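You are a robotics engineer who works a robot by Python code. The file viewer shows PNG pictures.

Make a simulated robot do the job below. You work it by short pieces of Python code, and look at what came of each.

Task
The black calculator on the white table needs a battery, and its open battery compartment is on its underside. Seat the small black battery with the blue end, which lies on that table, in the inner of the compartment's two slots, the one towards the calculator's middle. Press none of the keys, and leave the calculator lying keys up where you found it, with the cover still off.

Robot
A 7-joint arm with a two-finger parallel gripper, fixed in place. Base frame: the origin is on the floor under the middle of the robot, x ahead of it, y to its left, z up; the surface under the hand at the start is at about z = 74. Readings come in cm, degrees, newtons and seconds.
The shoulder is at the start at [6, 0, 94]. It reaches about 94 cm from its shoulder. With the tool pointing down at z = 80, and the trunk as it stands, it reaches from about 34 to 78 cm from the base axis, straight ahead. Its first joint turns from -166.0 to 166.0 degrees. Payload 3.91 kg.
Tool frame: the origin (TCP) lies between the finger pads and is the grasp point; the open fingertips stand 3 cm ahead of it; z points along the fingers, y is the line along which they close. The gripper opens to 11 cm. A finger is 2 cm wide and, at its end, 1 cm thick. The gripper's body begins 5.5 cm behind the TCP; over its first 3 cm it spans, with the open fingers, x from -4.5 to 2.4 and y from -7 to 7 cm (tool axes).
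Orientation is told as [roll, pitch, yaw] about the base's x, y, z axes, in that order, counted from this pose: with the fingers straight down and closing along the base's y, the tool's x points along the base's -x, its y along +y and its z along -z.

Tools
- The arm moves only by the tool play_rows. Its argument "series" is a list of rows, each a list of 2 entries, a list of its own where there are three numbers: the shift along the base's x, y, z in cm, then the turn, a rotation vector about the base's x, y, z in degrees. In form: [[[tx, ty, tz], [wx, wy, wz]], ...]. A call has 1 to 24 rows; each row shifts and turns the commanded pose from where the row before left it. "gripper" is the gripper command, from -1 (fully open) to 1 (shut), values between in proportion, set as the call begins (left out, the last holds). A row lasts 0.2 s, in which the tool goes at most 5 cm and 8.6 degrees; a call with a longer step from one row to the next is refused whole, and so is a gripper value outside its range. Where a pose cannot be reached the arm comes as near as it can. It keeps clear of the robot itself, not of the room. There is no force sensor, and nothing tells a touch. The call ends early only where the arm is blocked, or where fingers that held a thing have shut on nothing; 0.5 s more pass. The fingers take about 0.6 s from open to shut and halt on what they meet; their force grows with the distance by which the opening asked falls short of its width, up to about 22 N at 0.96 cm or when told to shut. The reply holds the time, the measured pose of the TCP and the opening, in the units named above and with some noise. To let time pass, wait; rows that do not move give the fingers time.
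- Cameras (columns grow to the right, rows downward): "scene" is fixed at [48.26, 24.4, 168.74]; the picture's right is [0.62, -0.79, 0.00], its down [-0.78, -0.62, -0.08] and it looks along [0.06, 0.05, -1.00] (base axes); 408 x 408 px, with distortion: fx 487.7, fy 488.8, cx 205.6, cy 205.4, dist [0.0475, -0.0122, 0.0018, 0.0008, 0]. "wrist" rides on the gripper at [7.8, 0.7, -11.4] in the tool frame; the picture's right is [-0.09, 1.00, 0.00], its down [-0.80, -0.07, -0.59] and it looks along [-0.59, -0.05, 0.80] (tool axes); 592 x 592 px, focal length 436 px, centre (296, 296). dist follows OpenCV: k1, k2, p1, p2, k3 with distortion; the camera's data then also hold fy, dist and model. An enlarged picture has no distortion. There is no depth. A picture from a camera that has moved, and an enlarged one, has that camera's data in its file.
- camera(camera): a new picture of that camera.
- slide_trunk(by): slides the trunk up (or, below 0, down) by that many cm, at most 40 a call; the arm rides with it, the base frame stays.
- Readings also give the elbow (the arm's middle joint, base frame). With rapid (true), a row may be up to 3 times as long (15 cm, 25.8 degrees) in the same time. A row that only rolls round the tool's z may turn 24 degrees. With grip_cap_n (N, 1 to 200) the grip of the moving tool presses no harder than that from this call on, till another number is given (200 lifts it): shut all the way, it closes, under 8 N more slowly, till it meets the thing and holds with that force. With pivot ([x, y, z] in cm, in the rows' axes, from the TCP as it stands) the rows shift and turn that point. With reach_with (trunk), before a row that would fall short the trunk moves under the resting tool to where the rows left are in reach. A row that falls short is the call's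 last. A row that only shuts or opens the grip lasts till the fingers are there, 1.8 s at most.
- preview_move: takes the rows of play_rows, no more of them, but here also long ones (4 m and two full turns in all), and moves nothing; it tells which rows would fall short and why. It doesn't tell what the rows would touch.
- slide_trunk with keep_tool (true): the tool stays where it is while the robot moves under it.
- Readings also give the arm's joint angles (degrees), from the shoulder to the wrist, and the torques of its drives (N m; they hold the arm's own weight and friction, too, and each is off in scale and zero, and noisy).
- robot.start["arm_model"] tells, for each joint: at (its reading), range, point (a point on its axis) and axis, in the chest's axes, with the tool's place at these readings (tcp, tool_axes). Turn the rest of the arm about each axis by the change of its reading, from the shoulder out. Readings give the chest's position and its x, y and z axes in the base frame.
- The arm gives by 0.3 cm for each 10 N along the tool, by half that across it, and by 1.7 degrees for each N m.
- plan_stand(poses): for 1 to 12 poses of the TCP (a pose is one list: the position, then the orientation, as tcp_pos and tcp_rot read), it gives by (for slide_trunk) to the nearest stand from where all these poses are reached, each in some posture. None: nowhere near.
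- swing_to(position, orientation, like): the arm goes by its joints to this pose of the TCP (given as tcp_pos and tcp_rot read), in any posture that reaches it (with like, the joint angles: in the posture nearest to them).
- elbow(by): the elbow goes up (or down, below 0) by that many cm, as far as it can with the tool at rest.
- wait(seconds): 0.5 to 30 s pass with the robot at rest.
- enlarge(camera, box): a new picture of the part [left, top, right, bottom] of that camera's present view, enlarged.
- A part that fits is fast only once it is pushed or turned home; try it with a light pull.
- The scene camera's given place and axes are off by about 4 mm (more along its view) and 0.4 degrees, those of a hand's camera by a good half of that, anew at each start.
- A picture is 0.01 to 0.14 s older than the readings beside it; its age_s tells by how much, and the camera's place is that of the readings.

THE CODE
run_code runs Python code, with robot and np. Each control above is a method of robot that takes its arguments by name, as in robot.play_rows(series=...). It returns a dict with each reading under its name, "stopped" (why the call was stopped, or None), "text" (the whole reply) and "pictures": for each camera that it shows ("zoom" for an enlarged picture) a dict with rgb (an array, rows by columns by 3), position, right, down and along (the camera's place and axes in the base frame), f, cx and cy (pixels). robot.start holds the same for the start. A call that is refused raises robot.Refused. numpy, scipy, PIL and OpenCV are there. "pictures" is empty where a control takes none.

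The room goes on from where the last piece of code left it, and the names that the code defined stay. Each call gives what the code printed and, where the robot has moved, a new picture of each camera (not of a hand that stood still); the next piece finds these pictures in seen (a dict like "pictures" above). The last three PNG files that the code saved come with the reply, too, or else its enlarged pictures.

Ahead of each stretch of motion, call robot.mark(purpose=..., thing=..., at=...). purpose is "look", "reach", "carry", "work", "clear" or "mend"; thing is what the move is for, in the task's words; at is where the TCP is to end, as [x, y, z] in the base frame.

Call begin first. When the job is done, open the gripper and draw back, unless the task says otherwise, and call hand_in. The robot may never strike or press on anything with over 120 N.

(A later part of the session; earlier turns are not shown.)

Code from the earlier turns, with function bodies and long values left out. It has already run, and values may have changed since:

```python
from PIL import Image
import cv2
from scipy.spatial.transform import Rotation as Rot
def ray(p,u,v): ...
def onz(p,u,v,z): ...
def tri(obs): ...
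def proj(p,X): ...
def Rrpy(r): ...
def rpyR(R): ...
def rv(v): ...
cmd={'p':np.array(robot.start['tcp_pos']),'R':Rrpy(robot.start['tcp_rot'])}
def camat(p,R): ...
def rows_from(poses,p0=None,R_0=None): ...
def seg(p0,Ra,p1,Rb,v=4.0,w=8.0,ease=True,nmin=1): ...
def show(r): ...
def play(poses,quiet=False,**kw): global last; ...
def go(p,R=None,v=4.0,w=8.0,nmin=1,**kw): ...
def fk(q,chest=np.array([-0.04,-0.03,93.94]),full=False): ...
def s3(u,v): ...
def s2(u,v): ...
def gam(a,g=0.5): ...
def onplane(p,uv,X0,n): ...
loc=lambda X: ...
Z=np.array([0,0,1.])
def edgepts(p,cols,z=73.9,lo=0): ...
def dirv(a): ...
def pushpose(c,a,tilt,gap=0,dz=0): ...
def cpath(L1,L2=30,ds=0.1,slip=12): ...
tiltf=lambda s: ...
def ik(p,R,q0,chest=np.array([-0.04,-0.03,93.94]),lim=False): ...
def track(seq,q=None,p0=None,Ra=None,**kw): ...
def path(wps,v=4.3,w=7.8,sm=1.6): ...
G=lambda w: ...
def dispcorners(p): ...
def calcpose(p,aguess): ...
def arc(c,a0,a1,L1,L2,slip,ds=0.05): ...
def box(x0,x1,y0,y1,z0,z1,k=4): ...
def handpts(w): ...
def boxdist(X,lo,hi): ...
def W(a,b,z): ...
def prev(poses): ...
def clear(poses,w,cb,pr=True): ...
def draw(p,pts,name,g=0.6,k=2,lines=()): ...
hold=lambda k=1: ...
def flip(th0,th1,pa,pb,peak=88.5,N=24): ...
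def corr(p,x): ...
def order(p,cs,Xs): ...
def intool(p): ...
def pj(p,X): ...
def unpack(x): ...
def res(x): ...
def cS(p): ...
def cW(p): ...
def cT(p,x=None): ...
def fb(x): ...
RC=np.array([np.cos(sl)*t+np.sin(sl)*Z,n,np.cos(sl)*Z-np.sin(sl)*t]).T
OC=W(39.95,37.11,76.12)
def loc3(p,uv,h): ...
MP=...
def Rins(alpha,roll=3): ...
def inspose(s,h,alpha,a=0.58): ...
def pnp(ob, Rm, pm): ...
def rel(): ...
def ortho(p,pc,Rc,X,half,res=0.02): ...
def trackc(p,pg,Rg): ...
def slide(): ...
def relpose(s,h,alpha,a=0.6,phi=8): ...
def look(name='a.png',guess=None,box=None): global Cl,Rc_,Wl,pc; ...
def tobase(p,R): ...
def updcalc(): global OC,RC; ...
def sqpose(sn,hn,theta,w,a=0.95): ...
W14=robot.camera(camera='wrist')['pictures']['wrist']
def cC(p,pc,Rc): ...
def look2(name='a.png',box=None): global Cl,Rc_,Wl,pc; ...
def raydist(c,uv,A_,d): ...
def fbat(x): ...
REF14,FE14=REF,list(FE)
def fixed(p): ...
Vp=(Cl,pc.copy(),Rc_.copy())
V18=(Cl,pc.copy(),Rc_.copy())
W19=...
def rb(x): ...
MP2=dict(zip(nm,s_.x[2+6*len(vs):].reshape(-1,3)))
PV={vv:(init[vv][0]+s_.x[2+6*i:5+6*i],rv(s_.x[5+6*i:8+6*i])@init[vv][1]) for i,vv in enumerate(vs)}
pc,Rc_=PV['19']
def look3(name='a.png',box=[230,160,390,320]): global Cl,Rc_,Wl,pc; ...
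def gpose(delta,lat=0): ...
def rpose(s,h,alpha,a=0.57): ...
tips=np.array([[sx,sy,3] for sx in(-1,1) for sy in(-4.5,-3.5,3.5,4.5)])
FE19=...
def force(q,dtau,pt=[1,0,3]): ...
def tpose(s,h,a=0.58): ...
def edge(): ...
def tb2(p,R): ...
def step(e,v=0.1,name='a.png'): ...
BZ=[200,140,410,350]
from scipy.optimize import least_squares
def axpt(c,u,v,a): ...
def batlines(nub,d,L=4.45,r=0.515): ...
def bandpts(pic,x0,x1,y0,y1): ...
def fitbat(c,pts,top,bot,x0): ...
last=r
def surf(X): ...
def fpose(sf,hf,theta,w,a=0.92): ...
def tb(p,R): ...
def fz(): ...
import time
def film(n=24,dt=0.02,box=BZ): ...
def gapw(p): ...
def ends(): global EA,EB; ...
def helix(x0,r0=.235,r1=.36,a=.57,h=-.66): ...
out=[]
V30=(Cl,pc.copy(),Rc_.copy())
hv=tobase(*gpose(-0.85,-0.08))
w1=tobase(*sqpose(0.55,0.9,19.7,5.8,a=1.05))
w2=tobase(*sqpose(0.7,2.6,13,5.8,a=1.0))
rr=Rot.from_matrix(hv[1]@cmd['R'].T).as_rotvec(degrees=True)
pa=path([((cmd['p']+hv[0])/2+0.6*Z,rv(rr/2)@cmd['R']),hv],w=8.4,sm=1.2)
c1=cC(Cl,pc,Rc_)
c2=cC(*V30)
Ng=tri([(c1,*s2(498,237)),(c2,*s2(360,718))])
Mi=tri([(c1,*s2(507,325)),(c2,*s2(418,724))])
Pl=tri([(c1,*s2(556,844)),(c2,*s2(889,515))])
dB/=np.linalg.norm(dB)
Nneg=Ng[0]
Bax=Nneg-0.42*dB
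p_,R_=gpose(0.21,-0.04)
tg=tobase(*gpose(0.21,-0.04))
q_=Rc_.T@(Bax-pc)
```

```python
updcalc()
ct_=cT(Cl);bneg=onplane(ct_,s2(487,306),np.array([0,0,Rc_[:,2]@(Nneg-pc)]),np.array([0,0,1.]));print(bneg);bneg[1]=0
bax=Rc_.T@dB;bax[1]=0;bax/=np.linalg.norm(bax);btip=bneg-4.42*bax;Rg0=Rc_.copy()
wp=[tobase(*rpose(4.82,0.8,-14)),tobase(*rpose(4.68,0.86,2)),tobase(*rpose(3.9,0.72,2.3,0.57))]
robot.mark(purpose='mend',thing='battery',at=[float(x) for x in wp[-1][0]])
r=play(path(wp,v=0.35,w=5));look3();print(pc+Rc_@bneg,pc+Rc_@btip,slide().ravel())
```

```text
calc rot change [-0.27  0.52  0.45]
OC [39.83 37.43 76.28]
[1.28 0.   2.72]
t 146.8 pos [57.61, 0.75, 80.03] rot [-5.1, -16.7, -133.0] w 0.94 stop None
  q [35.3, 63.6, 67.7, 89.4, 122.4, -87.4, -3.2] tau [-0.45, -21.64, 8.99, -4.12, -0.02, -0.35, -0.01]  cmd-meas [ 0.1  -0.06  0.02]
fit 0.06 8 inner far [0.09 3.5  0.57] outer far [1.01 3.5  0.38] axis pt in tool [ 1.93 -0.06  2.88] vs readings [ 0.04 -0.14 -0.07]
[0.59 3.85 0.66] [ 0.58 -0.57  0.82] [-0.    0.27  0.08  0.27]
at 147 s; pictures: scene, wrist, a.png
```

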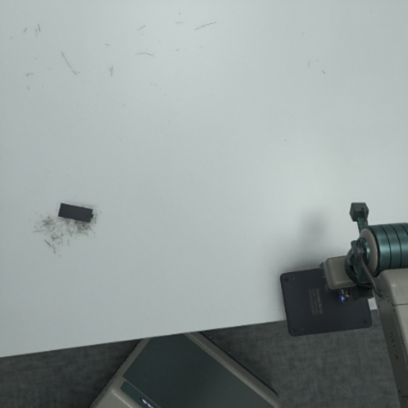

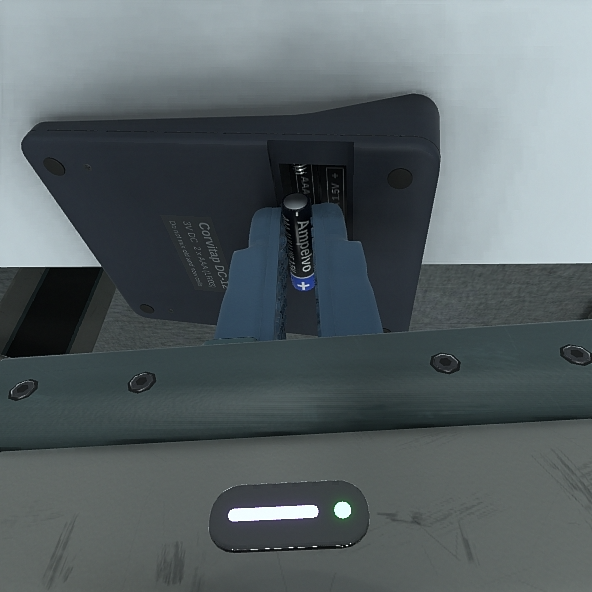

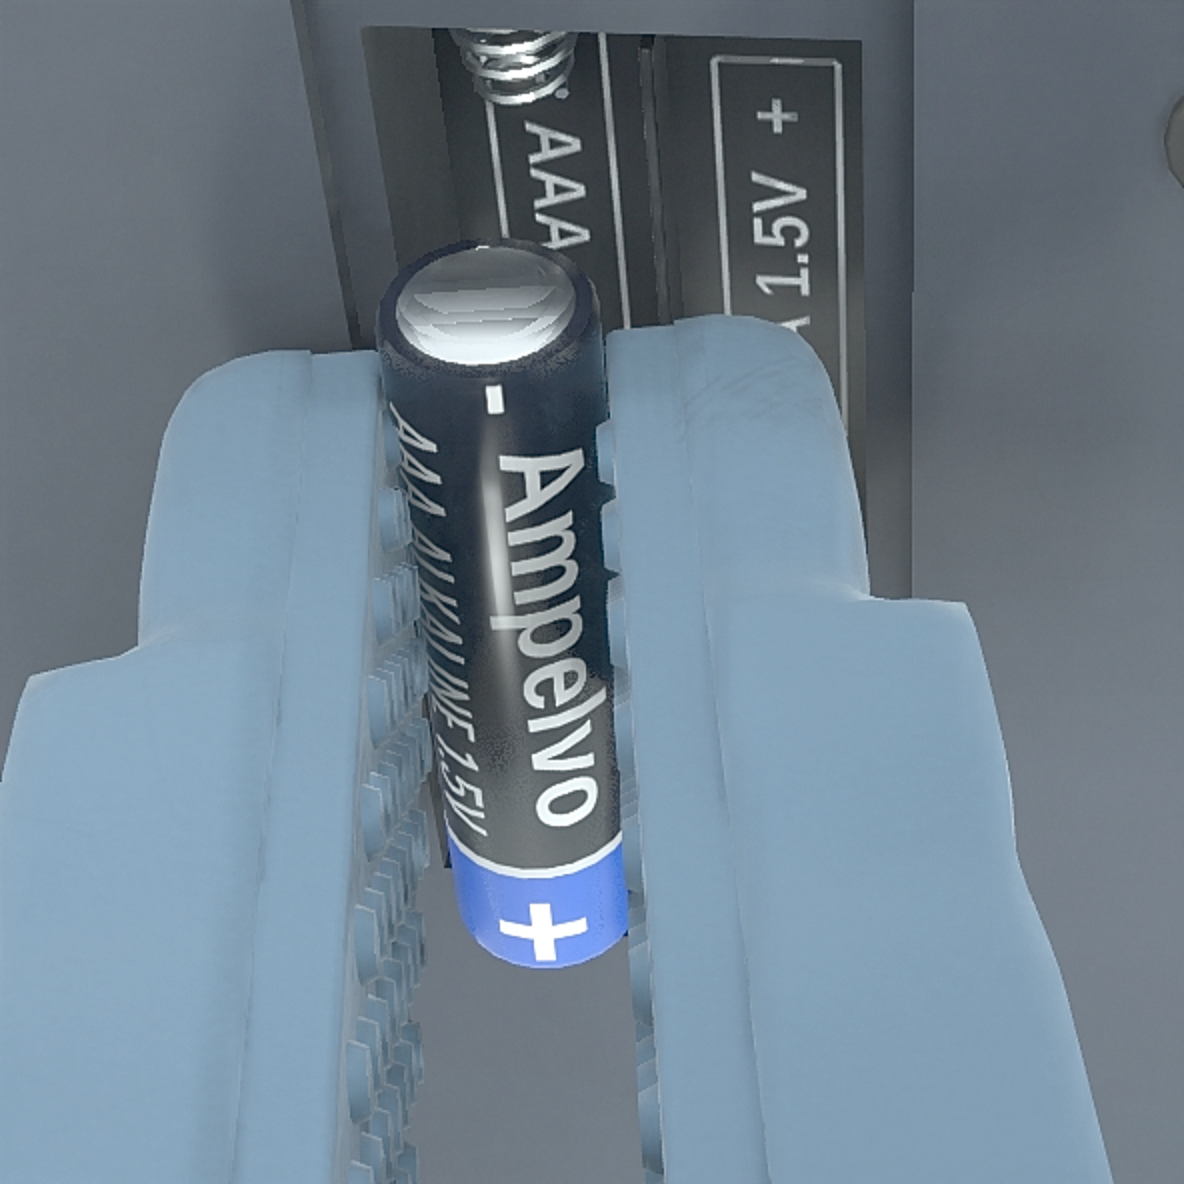

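```python
wp=[tobase(*rpose(3.86,0.52,1.0,0.57))]
robot.mark(purpose='mend',thing='battery',at=[float(x) for x in wp[-1][0]])
r=play([wp[-1]]*2);look3();N_=pc+Rc_@bneg;print(N_,pc+Rc_@btip)
if 3.65<N_[1]<3.97 and 0.47<N_[0]<0.7 and N_[2]<0.62:
    r=play(hold(2),gripper=G(1.3));look3('a.png');print(slide().ravel())
```

```text
t 147.2 pos [57.59, 0.59, 79.75] rot [-4.9, -15.7, -133.1] w 0.94 stop None
  q [35.9, 63.6, 68.0, 90.1, 122.1, -86.2, -3.0] tau [-0.56, -21.56, 9.21, -3.89, -0.05, -0.32, 0.03]  cmd-meas [0.08 0.08 0.15]
fit 0.05 8 inner far [0.1  3.47 0.43] outer far [1.02 3.47 0.24] axis pt in tool [ 1.93 -0.1   2.75] vs readings [-0.02 -0.08  0.08]
[0.6  3.82 0.52] [ 0.58 -0.6   0.62]
t 147.8 pos [57.61, 0.61, 79.74] rot [-4.9, -15.7, -133.1] w 1.29 stop None
  q [35.9, 63.6, 68.0, 90.1, 122.1, -86.2, -3.0] tau [-0.43, -21.11, 8.97, -4.26, 0.05, -0.41, 0.01]  cmd-meas [0.06 0.06 0.16]
fit 0.06 8 inner far [-0.06  3.48  0.4 ] outer far [1.2  3.47 0.13] axis pt in tool [ 1.9  -0.13  2.7 ] vs readings [ 0.   -0.12  0.02]
[-0.    0.27  0.08  0.27]
at 148 s; pictures: scene, wrist, a.png
```

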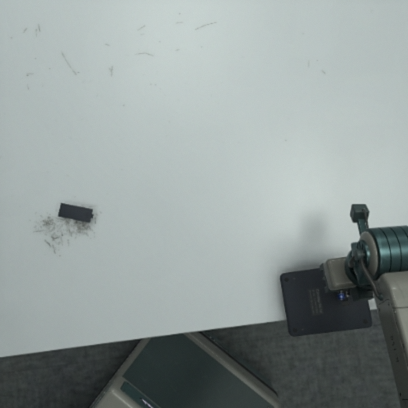

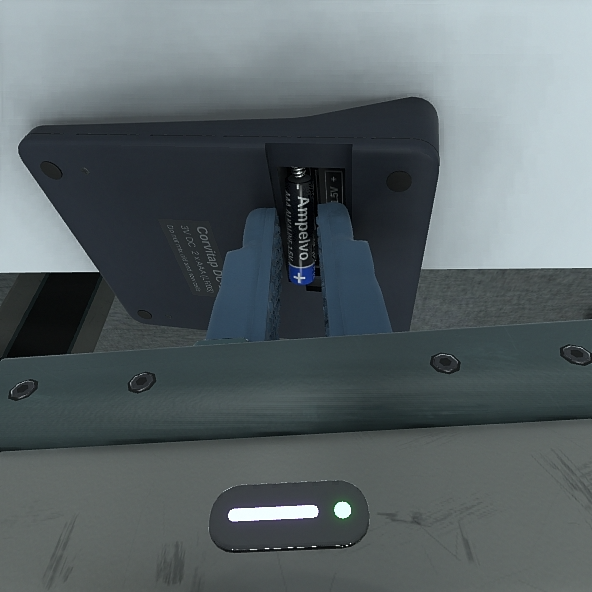

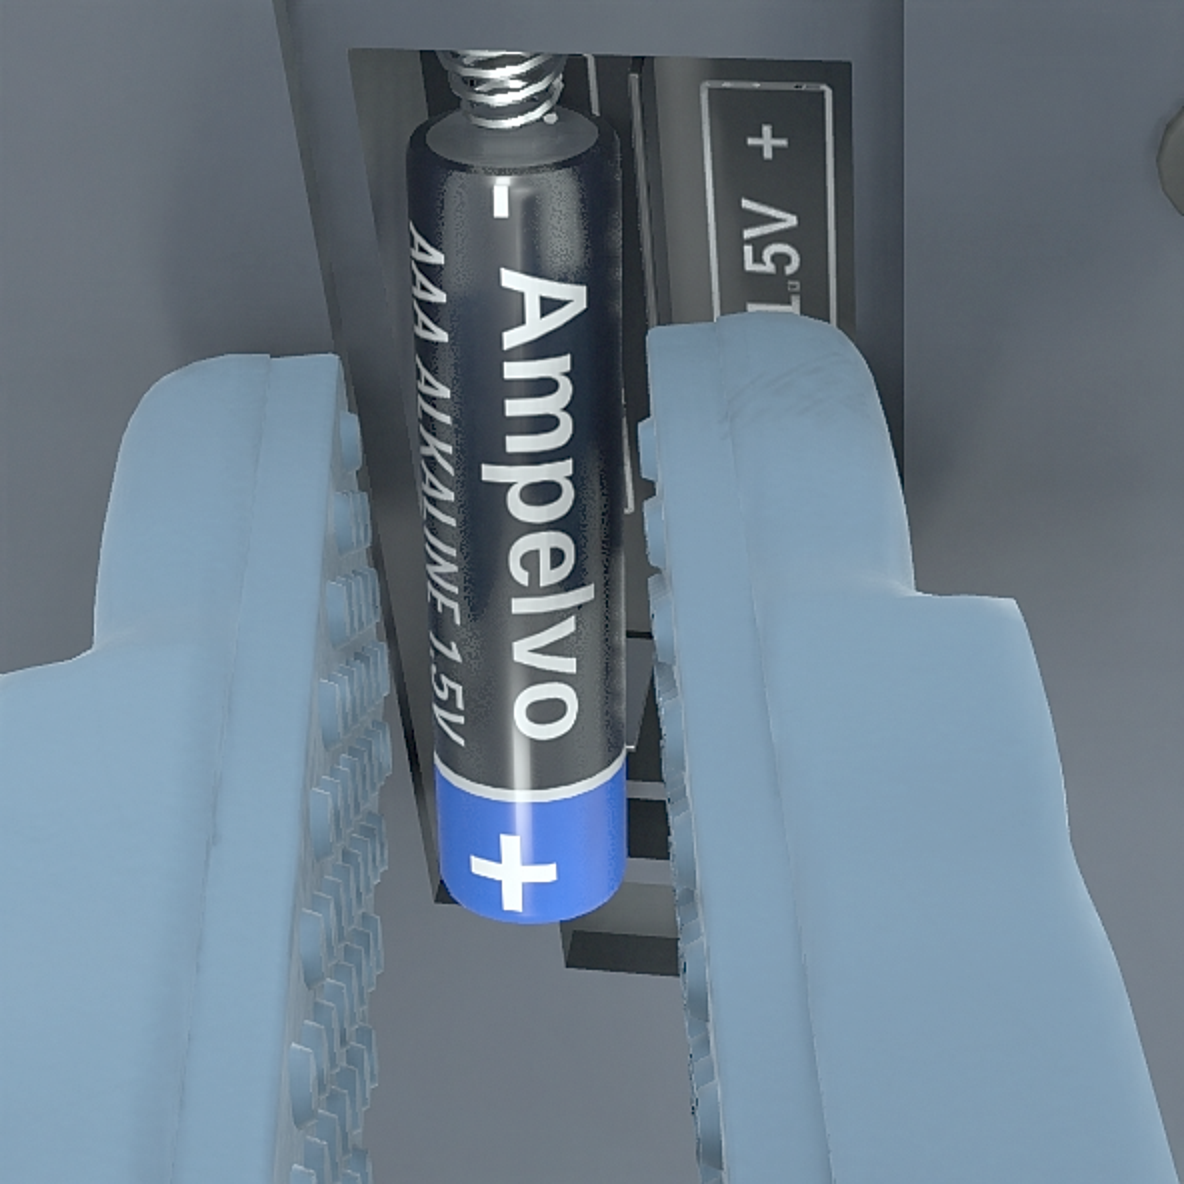

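```python
V32=(Cl,pc.copy(),Rc_.copy());updcalc()
hv=tobase(*sqpose(-0.62,1.75,15,6.95,a=1.1))
robot.mark(purpose='reach',thing='battery',at=[float(x) for x in hv[0]])
up=cmd['p']-1.8*cmd['R'][:,2]+0.6*Z;rr=Rot.from_matrix(hv[1]@cmd['R'].T).as_rotvec(degrees=True)
r=play(path([(cmd['p']-0.9*cmd['R'][:,2],cmd['R'],0.9),(up,cmd['R'],1.3)],sm=1),quiet=True)
pa=path([((up+hv[0])/2+0.7*Z,rv(rr/2)@cmd['R']),hv],w=8.4,sm=1.2);hh=[]
for p_,R_ in [(cmd['p'],cmd['R'])]+pa:
    X=((tips@R_.T+p_)-OC)@RC;hh.append(X[X[:,1]<5.95,2].min())
print(np.array(hh))
if min(hh)>0.4:
    r=play(pa,gripper=G(6.95))
    REF=(W14,)+PV['14'];FE=[MP['footFO'],MP['footNO']]+FE14[2:]
    look2(box=BZ);V33=(Cl,pc.copy(),Rc_.copy())
```

```text
calc rot change [0.09 0.04 0.22]
OC [39.84 37.55 76.26]
[1.81 1.86 2.01 2.18 2.36 2.41 2.62 2.23 1.88 1.44 1.01 2.16 2.01 1.94]
t 152.0 pos [57.54, 1.08, 80.2] rot [15.1, 7.3, 136.3] w 6.9 stop None
  q [27.4, 49.4, 51.2, 96.9, 125.7, -71.3, 89.4] tau [0.15, -19.38, 6.3, -5.83, -0.13, -0.46, -0.02]  cmd-meas [ 0.14 -0.16  0.08]
fit 0.06 9 near [ 1.   -0.65  1.77] far [ 0.97  6.01 -0.06] rpy [  15.41   -0.22 -179.85] vs readings [ 0.09 -0.14 -0.11]
at 152 s; pictures: scene, wrist, a.png
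```

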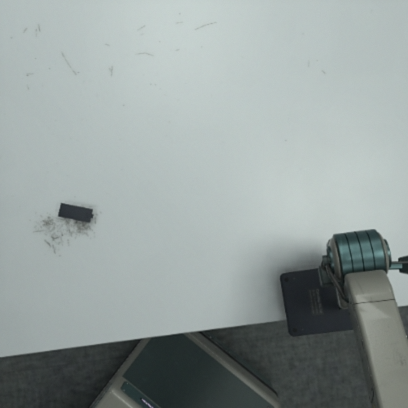

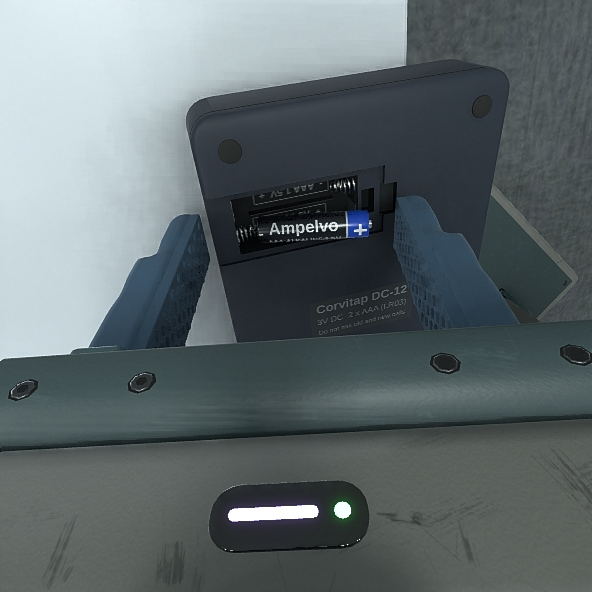

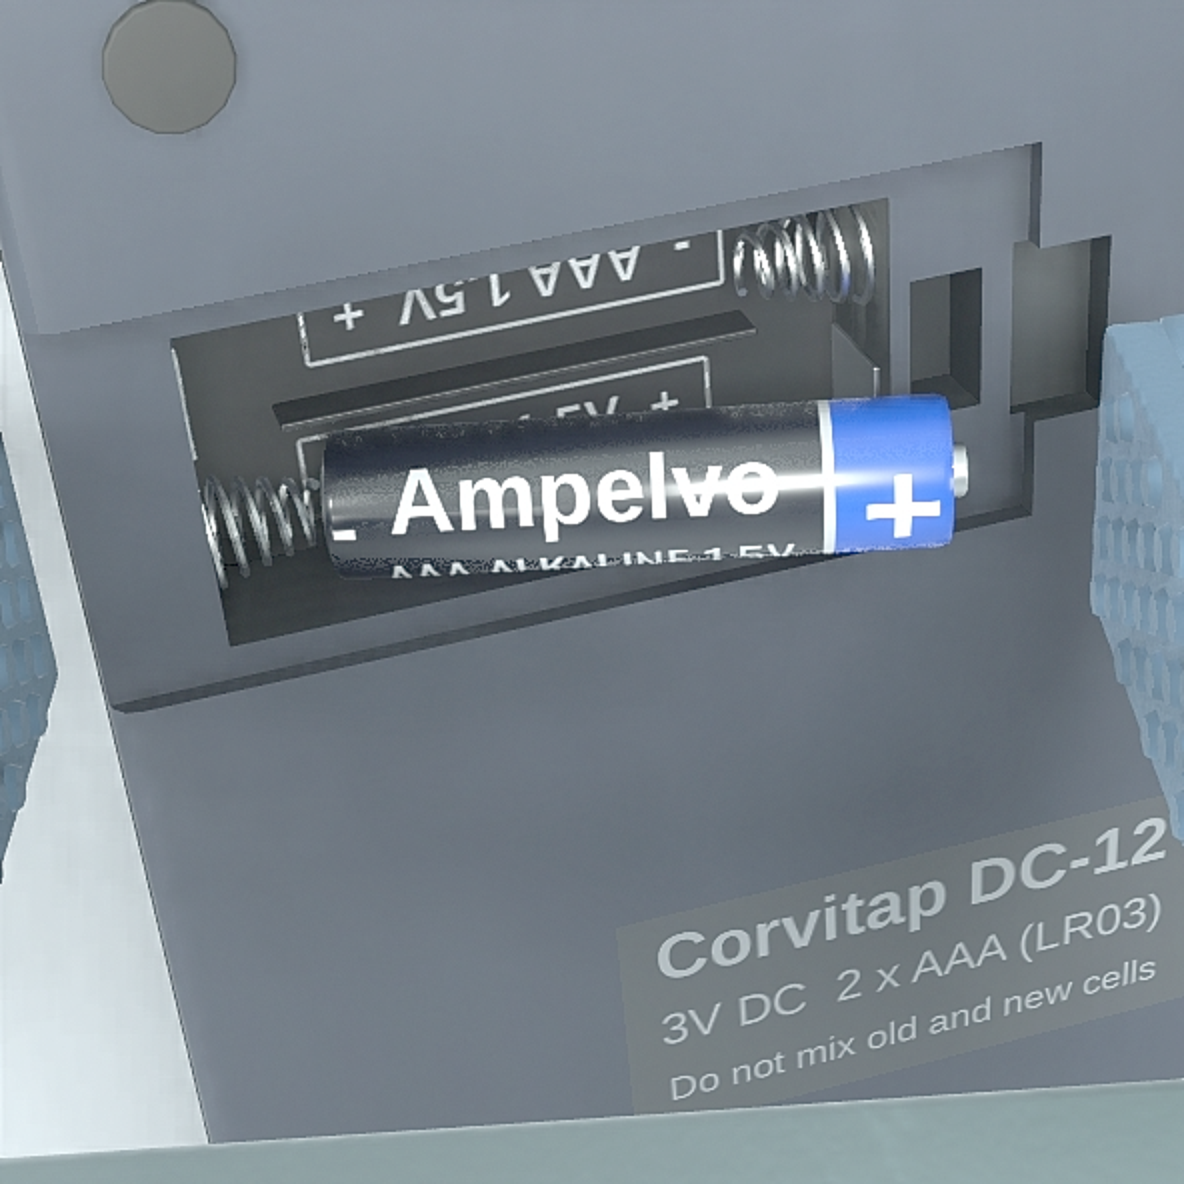

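```python
ca,cb_=cC(*V32),cC(*V33)
for k,(A_,B_) in {'minus':((501,201),(344,536)),'plus':((513,872),(903,510)),'wire':((550,119),(314,484)),'FI':((350,48),(230,645)),'FO':((850,62),(171,338)),'nI':((568,966),(1099,408))}.items():
    print(k,tri([(ca,*s2(*A_)),(cb_,*s2(*B_))]))
sil=[(ca,(408,200)),(ca,(437,800)),(ca,(623,200)),(ca,(626,820)),(cb_,(360,430)),(cb_,(920,395)),(cb_,(370,578)),(cb_,(920,549))]
def fb(x):
    A_=np.array([x[0],0,x[1]]);d=np.array([x[2],4,x[3]])-A_;d/=np.linalg.norm(d)
    return [raydist(c,s2(*uv),A_,d)-x[4] for c,uv in sil]
s_=least_squares(fb,[.53,.5,.53,-.7,.515]);print(s_.x,np.round(s_.fun,3).tolist(),np.degrees(np.arctan((s_.x[1]-s_.x[3])/4)))
print('nub',axpt(cb_,966,470,s_.x[0]),'neg',axpt(cb_,326,505,s_.x[2]))
```

```text
minus (array([ 0.59,  3.97, -0.13]), [0.0004889098715898736, 0.0004889098715910887])
plus (array([0.51, 0.31, 0.98]), [0.001066434828796916, 0.0010664348287959138])
wire (array([ 0.74,  4.05, -0.67]), [0.005224962789033633, 0.005224962789033738])
FI (array([-0.01,  4.88, -0.03]), [0.000658169880472218, 0.0006581698804714425])
FO (array([ 2.27,  4.89, -0.04]), [0.00344604527056804, 0.003446045270567425])
nI (array([ 0.54, -1.51,  0.18]), [0.005474614406022817, 0.005474614406022621])
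[ 0.52  0.54  0.55 -0.68  0.52] [0.005, -0.0, 0.005, -0.001, -0.008, 0.003, -0.007, 0.003] 16.973837325200233
nub [ 0.52 -0.3   0.64] neg [ 0.55  3.99 -0.7 ]
at 152 s; pictures: none, as the robot has not moved
```

```python
updcalc()
tg=tobase(*sqpose(-0.46,1.04,17.5,6.93,a=1.1))
robot.mark(purpose='reach',thing='battery',at=[float(x) for x in tg[0]])
r=play(path([tg],v=0.4,w=2.5,sm=1)+[tg])
FE=[MP['footFO'],MP['footNO'],np.array([-3.6,1.8,.15]),np.array([-3.7,0.9,.15]),np.array([-3.7,0.1,.15]),np.array([2.56,5.2,0]),np.array([-0.16,5.0,0]),np.array([2.7,-0.9,0.1]),np.array([-3.3,2.1,.15])]
REF=(Wl,V33[1],V33[2]);REF33=REF;FE33=list(FE)
look2(box=BZ);base=np.array(last['joint torques']);V34=(Cl,pc.copy(),Rc_.copy())
print('near at contact',pc+Rc_@[0,3.15,3],'far',pc+Rc_@[0,-3.15,3])
```

```text
calc rot change [ 0.36 -0.35  0.07]
OC [39.76 37.71 76.33]
t 153.1 pos [57.92, 0.92, 79.37] rot [17.1, 7.3, 135.9] w 6.9 stop None
  q [25.4, 51.1, 49.8, 94.9, 125.4, -73.2, 89.7] tau [-0.49, -20.27, 6.44, -5.38, -0.3, -0.33, -0.01]  cmd-meas [0.11 0.04 0.04]
fit 0.17 9 near [ 1.07 -0.32  1.03] far [ 1.08  6.26 -1.03] rpy [ 17.42  -0.19 179.86] vs readings [-0.18  0.25 -0.01]
near at contact [ 1.07 -0.03  0.94] far [ 1.08  5.98 -0.94]
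at 153 s; pictures: scene, wrist, a.png
```

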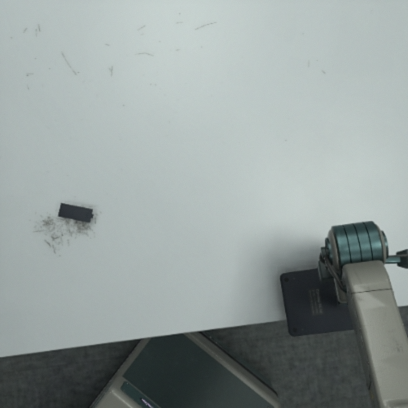

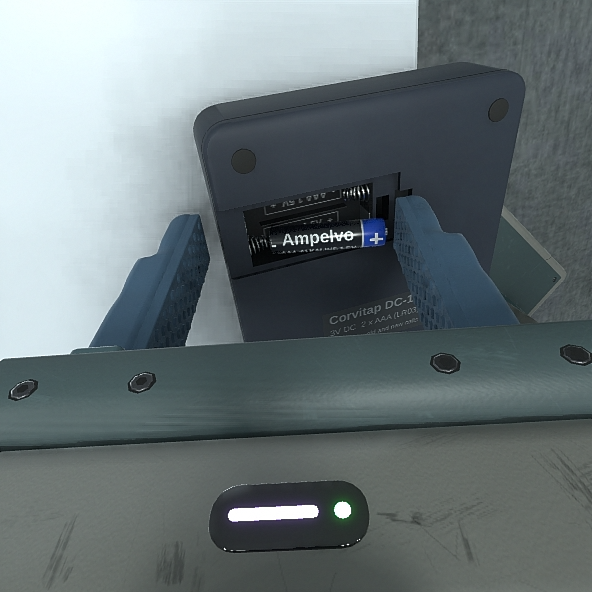

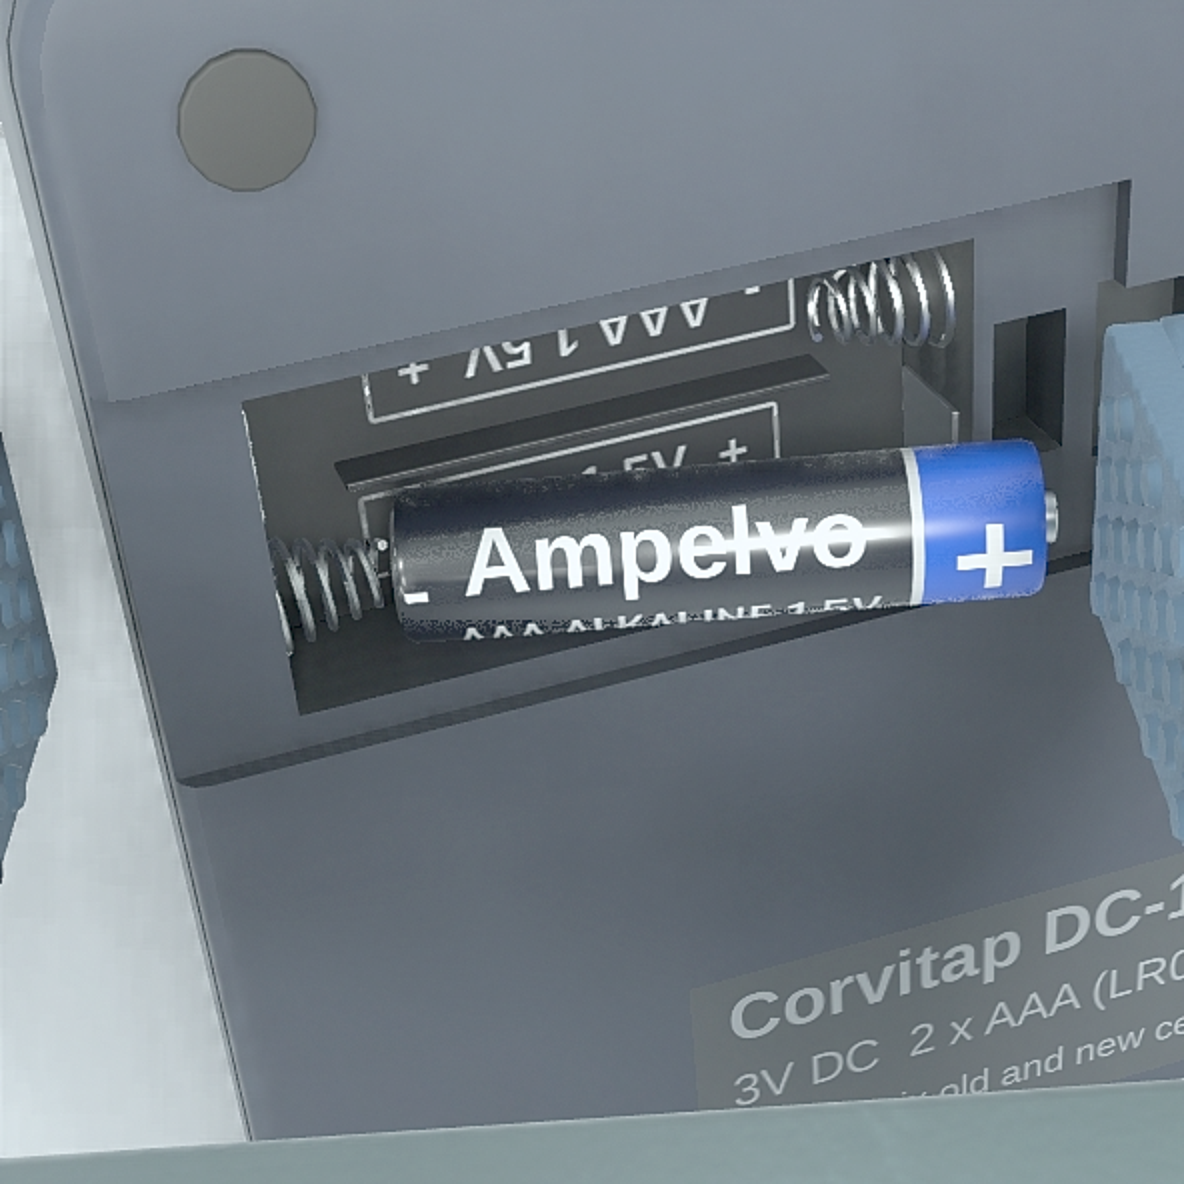

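```python
def mt(pic,ref,u,v,hw,hh_,sr=45):
    T_=ref['rgb'][v-hh_:v+hh_+1,u-hw:u+hw+1];x0,y0=u-hw-sr,v-hh_-sr
    m=cv2.matchTemplate(pic['rgb'][y0:v+hh_+sr+1,x0:u+hw+sr+1],T_,cv2.TM_CCOEFF_NORMED);j,i=np.unravel_index(m.argmax(),m.shape)
    sp=lambda a,b,c:0.5*(a-c)/(a-2*b+c)
    return (x0+hw+i+sp(*m[j,i-1:i+2]),y0+hh_+j+sp(*m[j-1:j+2,i])),m.max()
def meas():
    c=cC(Cl,pc,Rc_);ex=np.array([1.,0,0])
    (uv,q1),(uv2,q2)=mt(Cl,V34[0],246,282,14,18),mt(Cl,V34[0],497,279,22,20)
    print('A',onplane(c,uv,[.74,0,0],ex),round(float(q1),2),'plus',onplane(c,uv2,[.51,0,0],ex),round(float(q2),2),'jaw px',mt(Cl,V34[0],560,166,14,12,12+0)[0][0] if 0 else gapw(Cl))
meas()
robot.mark(purpose='work',thing='battery',at=[float(x) for x in cmd['p']])
r=play(hold(1),gripper=G(6.0),grip_cap_n=1);look2(box=BZ);meas();fz();ends()
```

```text
A [ 0.74  3.43 -0.08] 1.0 plus [0.51 0.29 0.96] 1.0 jaw px 550
t 153.9 pos [57.93, 0.91, 79.36] rot [17.3, 7.4, 136.0] w 6.28 stop None
  q [25.3, 51.1, 49.8, 94.8, 125.4, -73.3, 89.7] tau [-0.42, -20.47, 6.59, -5.57, -0.25, -0.28, -0.03]  cmd-meas [0.1  0.05 0.05]
fit 0.11 9 near [ 1.06 -0.15  0.92] far [ 1.12  5.84 -0.98] rpy [ 17.63  -0.15 179.3 ] vs readings [-0.17  0.13 -0.03]
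A [ 0.74  3.49 -0.06] 0.95 plus [0.51 0.35 0.98] 0.97 jaw px 525
F [-0.11  0.24  0.38] slid [-0.04  0.28  0.14  0.29]
at 154 s; pictures: scene, wrist, a.png, e.png
```

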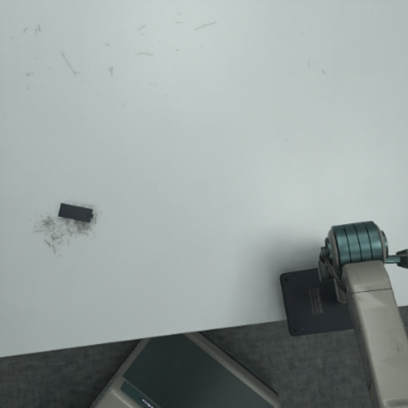

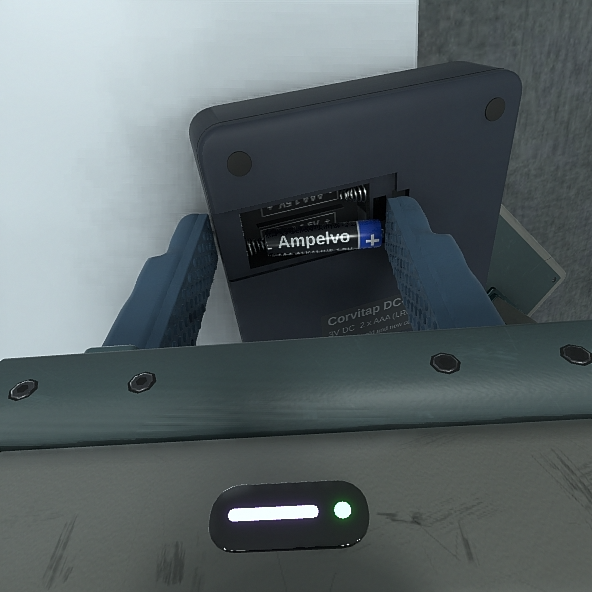

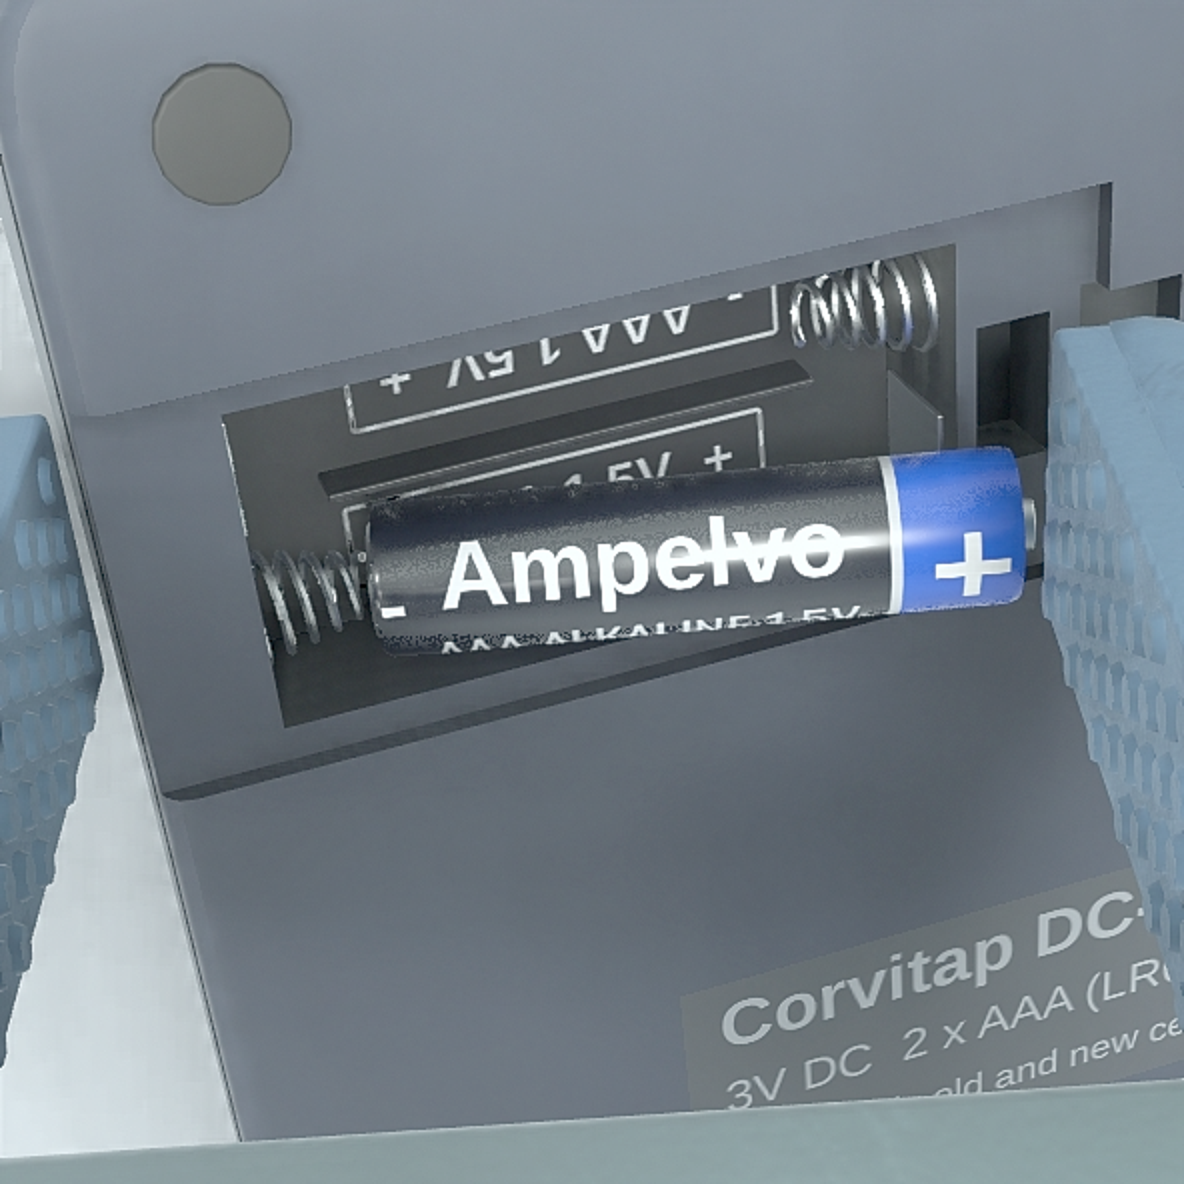

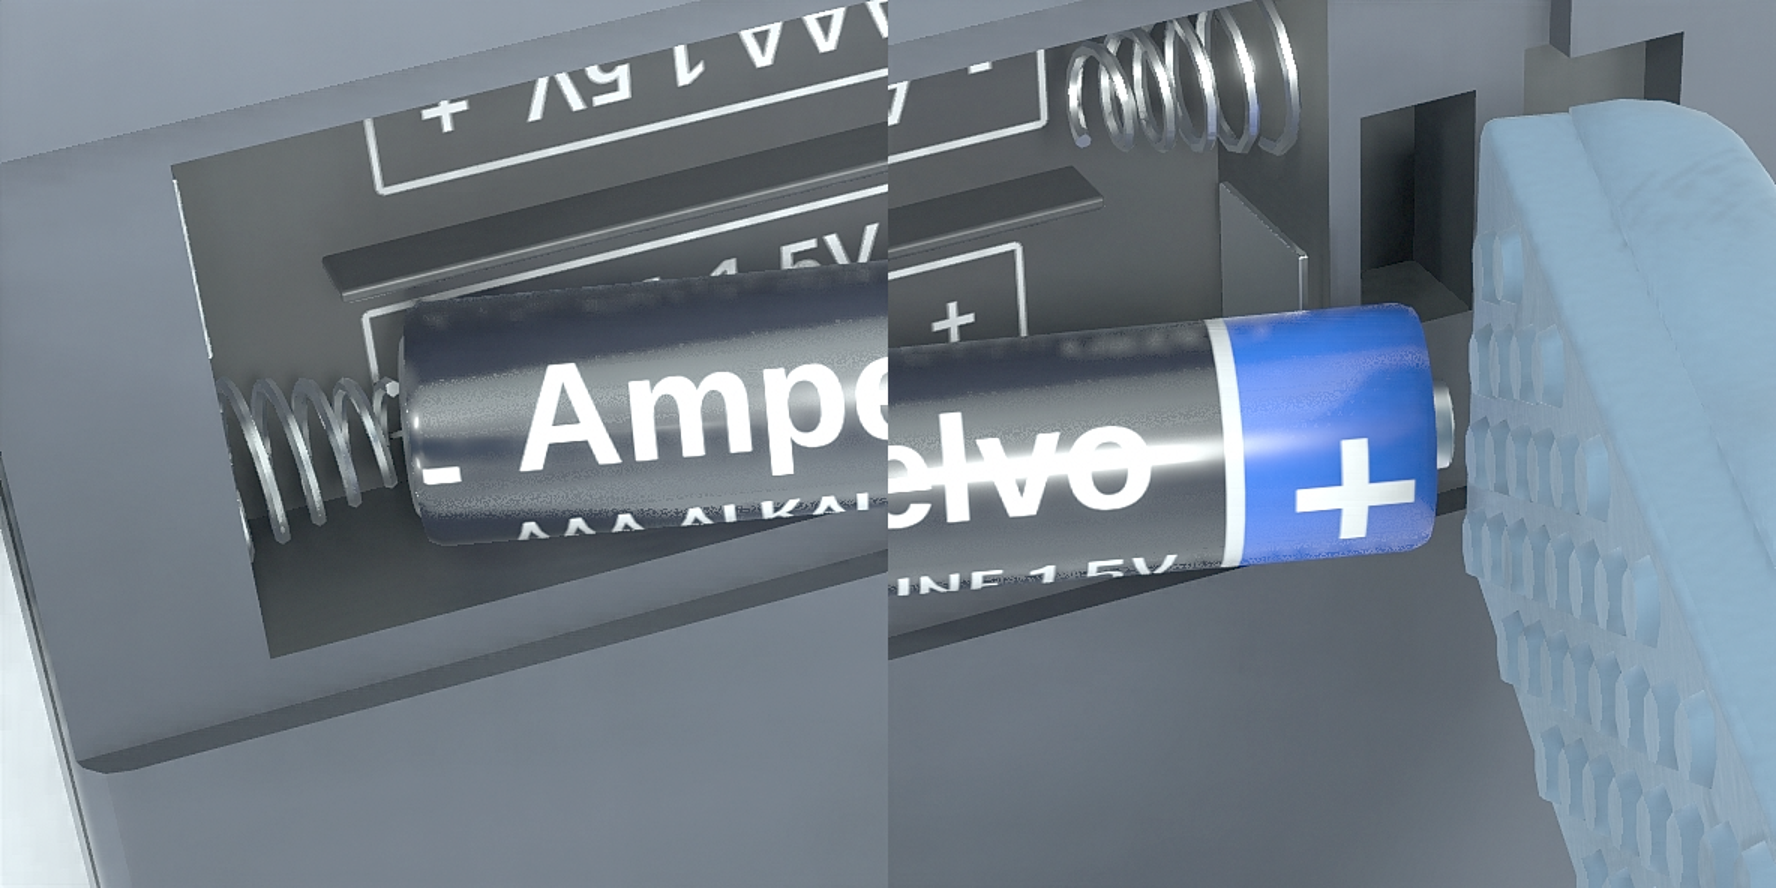

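```python
def meas():
    c=cC(Cl,pc,Rc_);ex=np.array([1.,0,0])
    (uv,q1),(uv2,q2)=mt(Cl,V34[0],246,282,14,18),mt(Cl,V34[0],497,279,22,20)
    A_,P_=onplane(c,uv,[.74,0,0],ex),onplane(c,uv2,[.51,0,0],ex)
    print('   A',np.round(A_,3).tolist(),round(float(q1),2),'plus',np.round(P_,3).tolist(),round(float(q2),2),'jaw px',gapw(Cl));return A_,P_
LOG=[]
for cap in (1.8,2.4,3.0):
    r=play(hold(2),gripper=G(6.0),grip_cap_n=cap,quiet=True);print('cap',cap,'w',r['grip_width'],r['clock']);look2(box=BZ);A_,P_=meas();LOG.append((Cl,pc.copy(),Rc_.copy()))
    if A_[2]>0.03 or P_[1]>0.48: break
fz();ends()
```

```text
cap 1.8 w 6.28 154.4
fit 0.12 9 near [ 1.06 -0.15  0.92] far [ 1.13  5.84 -0.98] rpy [ 17.6   -0.15 179.31] vs readings [-0.17  0.13 -0.03]
   A [0.74, 3.492, -0.056] 0.95 plus [0.51, 0.352, 0.977] 0.97 jaw px 525
cap 2.4 w 5.94 154.9
fit 0.09 9 near [1.11 0.12 0.86] far [ 1.12  5.78 -0.93] rpy [ 17.55  -0.18 179.9 ] vs readings [-0.15  0.22 -0.06]
   A [0.74, 3.663, -0.015] 0.95 plus [0.51, 0.456, 0.838] 0.95 jaw px 516
cap 3.0 w 5.95 155.4
fit 0.13 9 near [1.13 0.15 0.86] far [ 1.12  5.82 -0.92] rpy [  17.46   -0.17 -179.92] vs readings [-0.15  0.25 -0.05]
   A [0.74, 3.771, -0.023] 0.93 plus [0.51, 0.55, 0.794] 0.93 jaw px 511
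F [-0.44 -0.16  0.55] slid [-0.04  0.27  0.02  0.27]
at 155 s; pictures: scene, wrist, a.png, e.png
```

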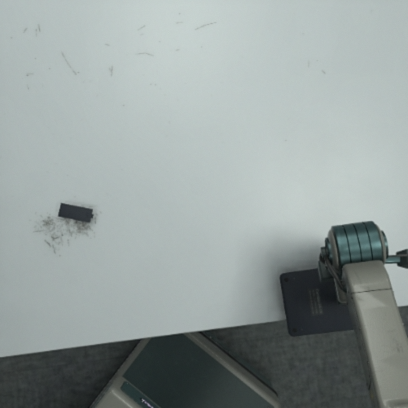

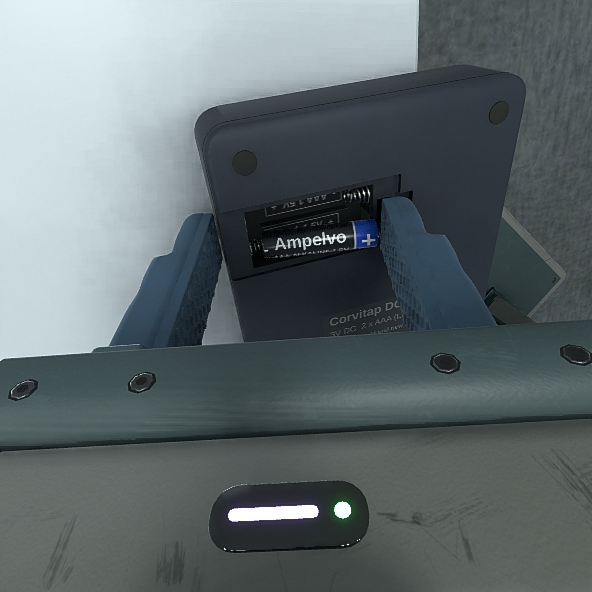

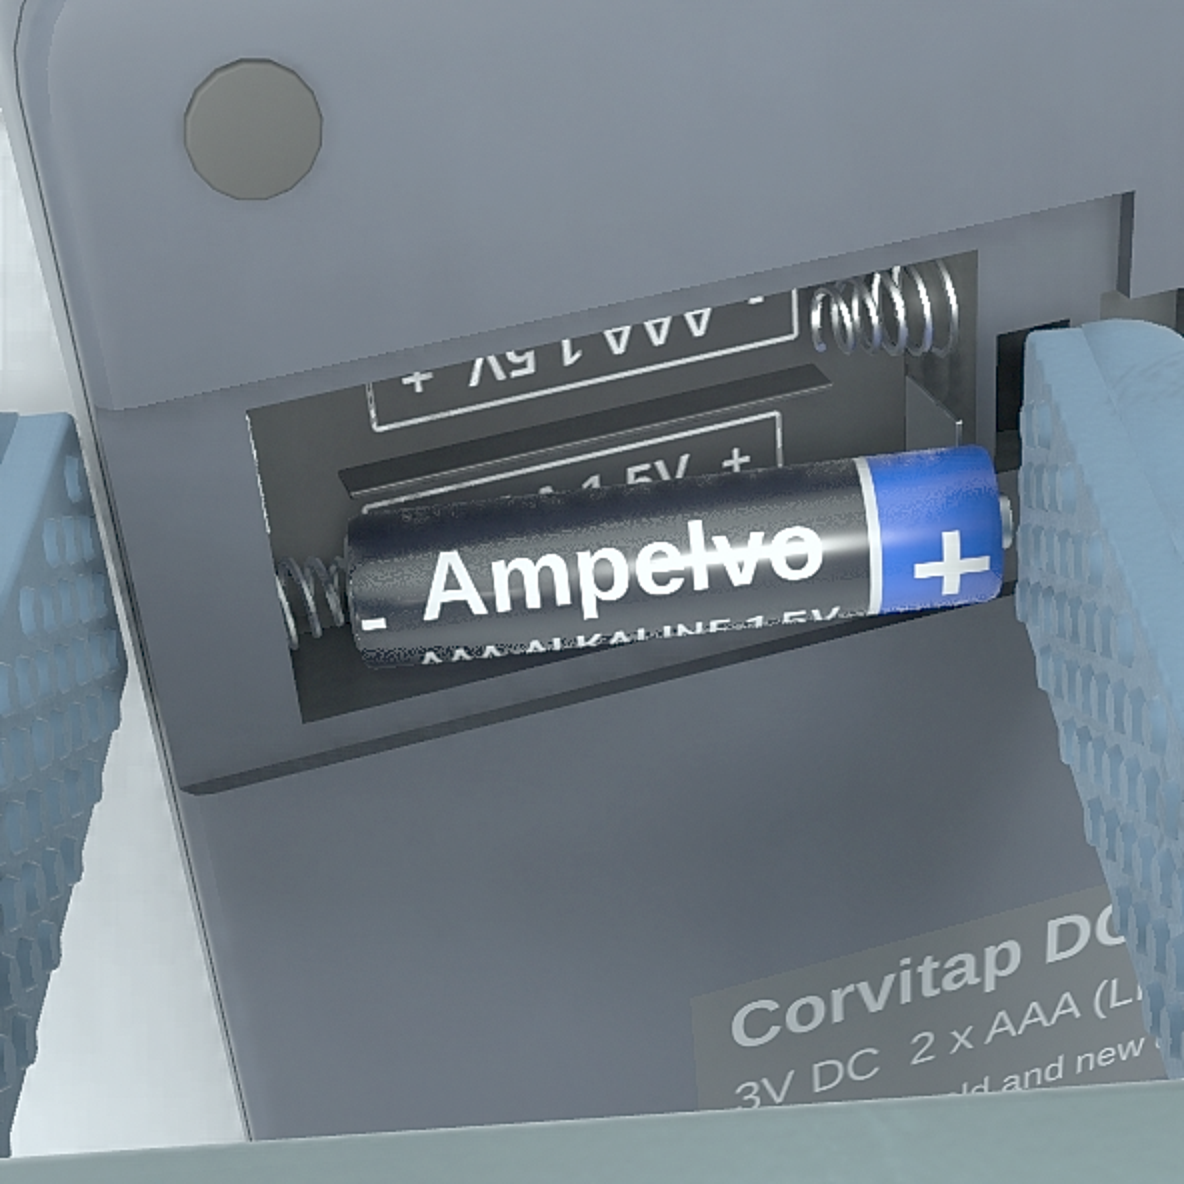

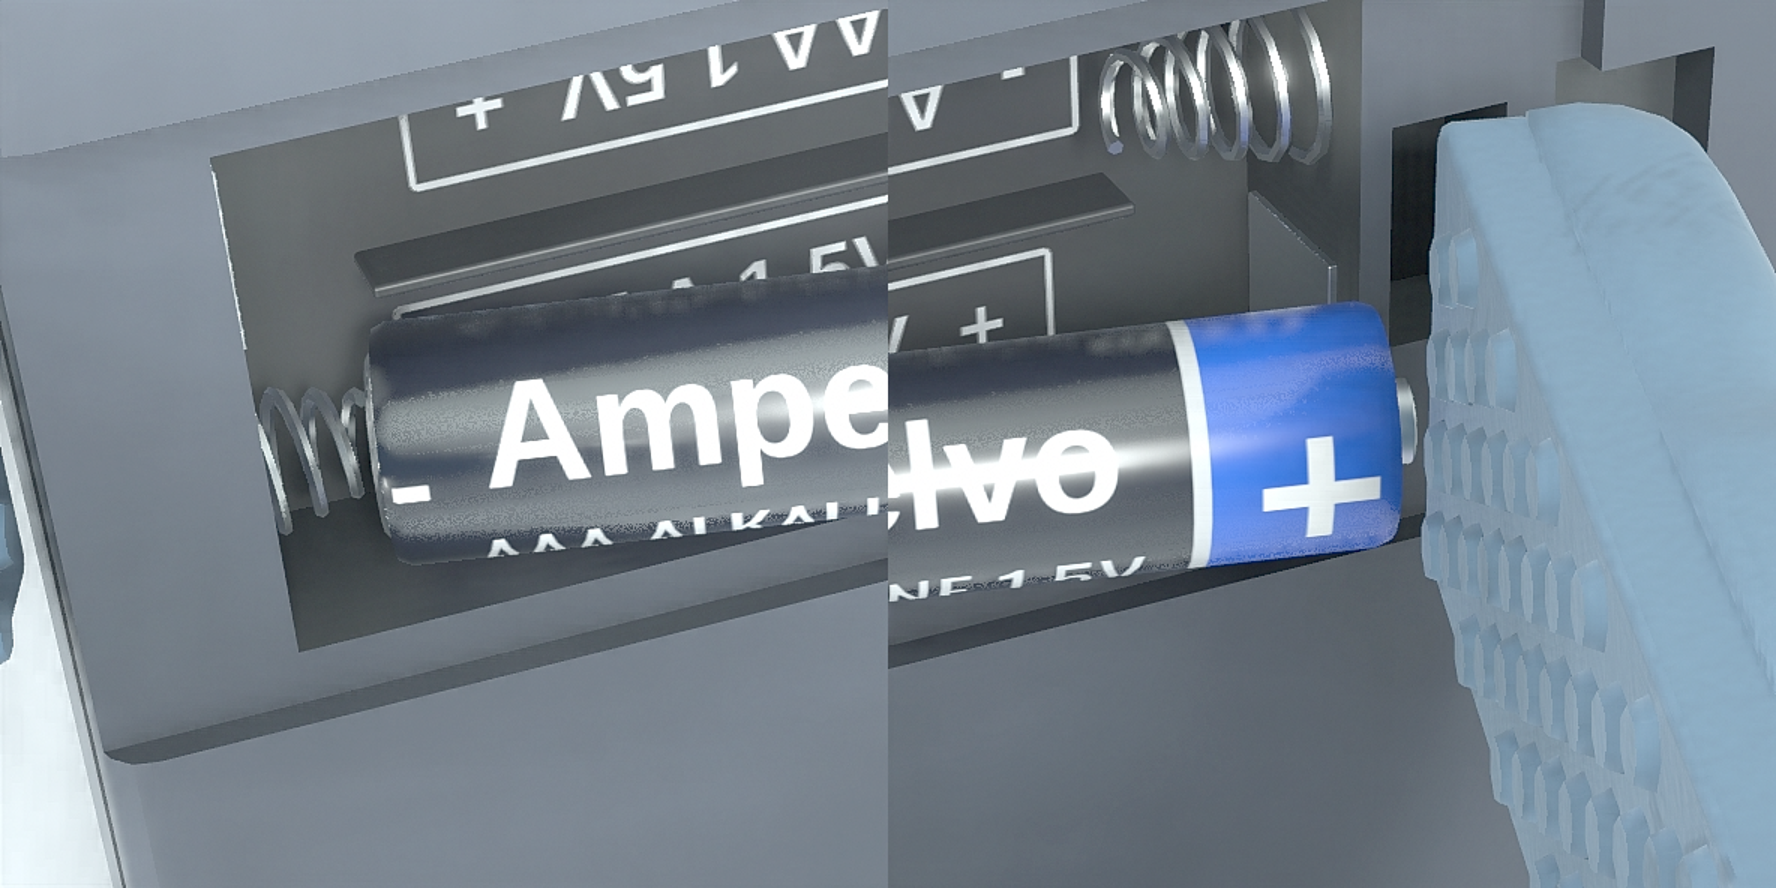

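```python
robot.mark(purpose='work',thing='battery',at=[float(x) for x in cmd['p']])
r=play(hold(2),gripper=G(5.7),grip_cap_n=2.6);look2(box=BZ);meas();LOG.append((Cl,pc.copy(),Rc_.copy()))
time.sleep(0.3);look2(box=BZ);meas();fz();ends()
```

```text
t 156.0 pos [57.94, 0.92, 79.38] rot [17.3, 7.4, 136.1] w 5.95 stop None
  q [25.4, 51.1, 49.8, 94.9, 125.4, -73.3, 89.6] tau [-0.55, -20.29, 6.48, -5.53, -0.15, -0.38, 0.03]  cmd-meas [0.09 0.04 0.03]
fit 0.13 9 near [1.13 0.15 0.86] far [ 1.12  5.82 -0.92] rpy [  17.45   -0.17 -179.92] vs readings [-0.15  0.25 -0.05]
   A [0.74, 3.77, -0.026] 0.92 plus [0.51, 0.55, 0.793] 0.92 jaw px 511
fit 0.13 9 near [1.13 0.15 0.86] far [ 1.12  5.82 -0.92] rpy [  17.46   -0.17 -179.92] vs readings [-0.15  0.25 -0.05]
   A [0.74, 3.771, -0.025] 0.92 plus [0.51, 0.55, 0.795] 0.92 jaw px 512
F [-0.44 -0.14  0.42] slid [-0.04  0.27  0.02  0.27]
at 156 s; pictures: scene, wrist, a.png, e.png
```

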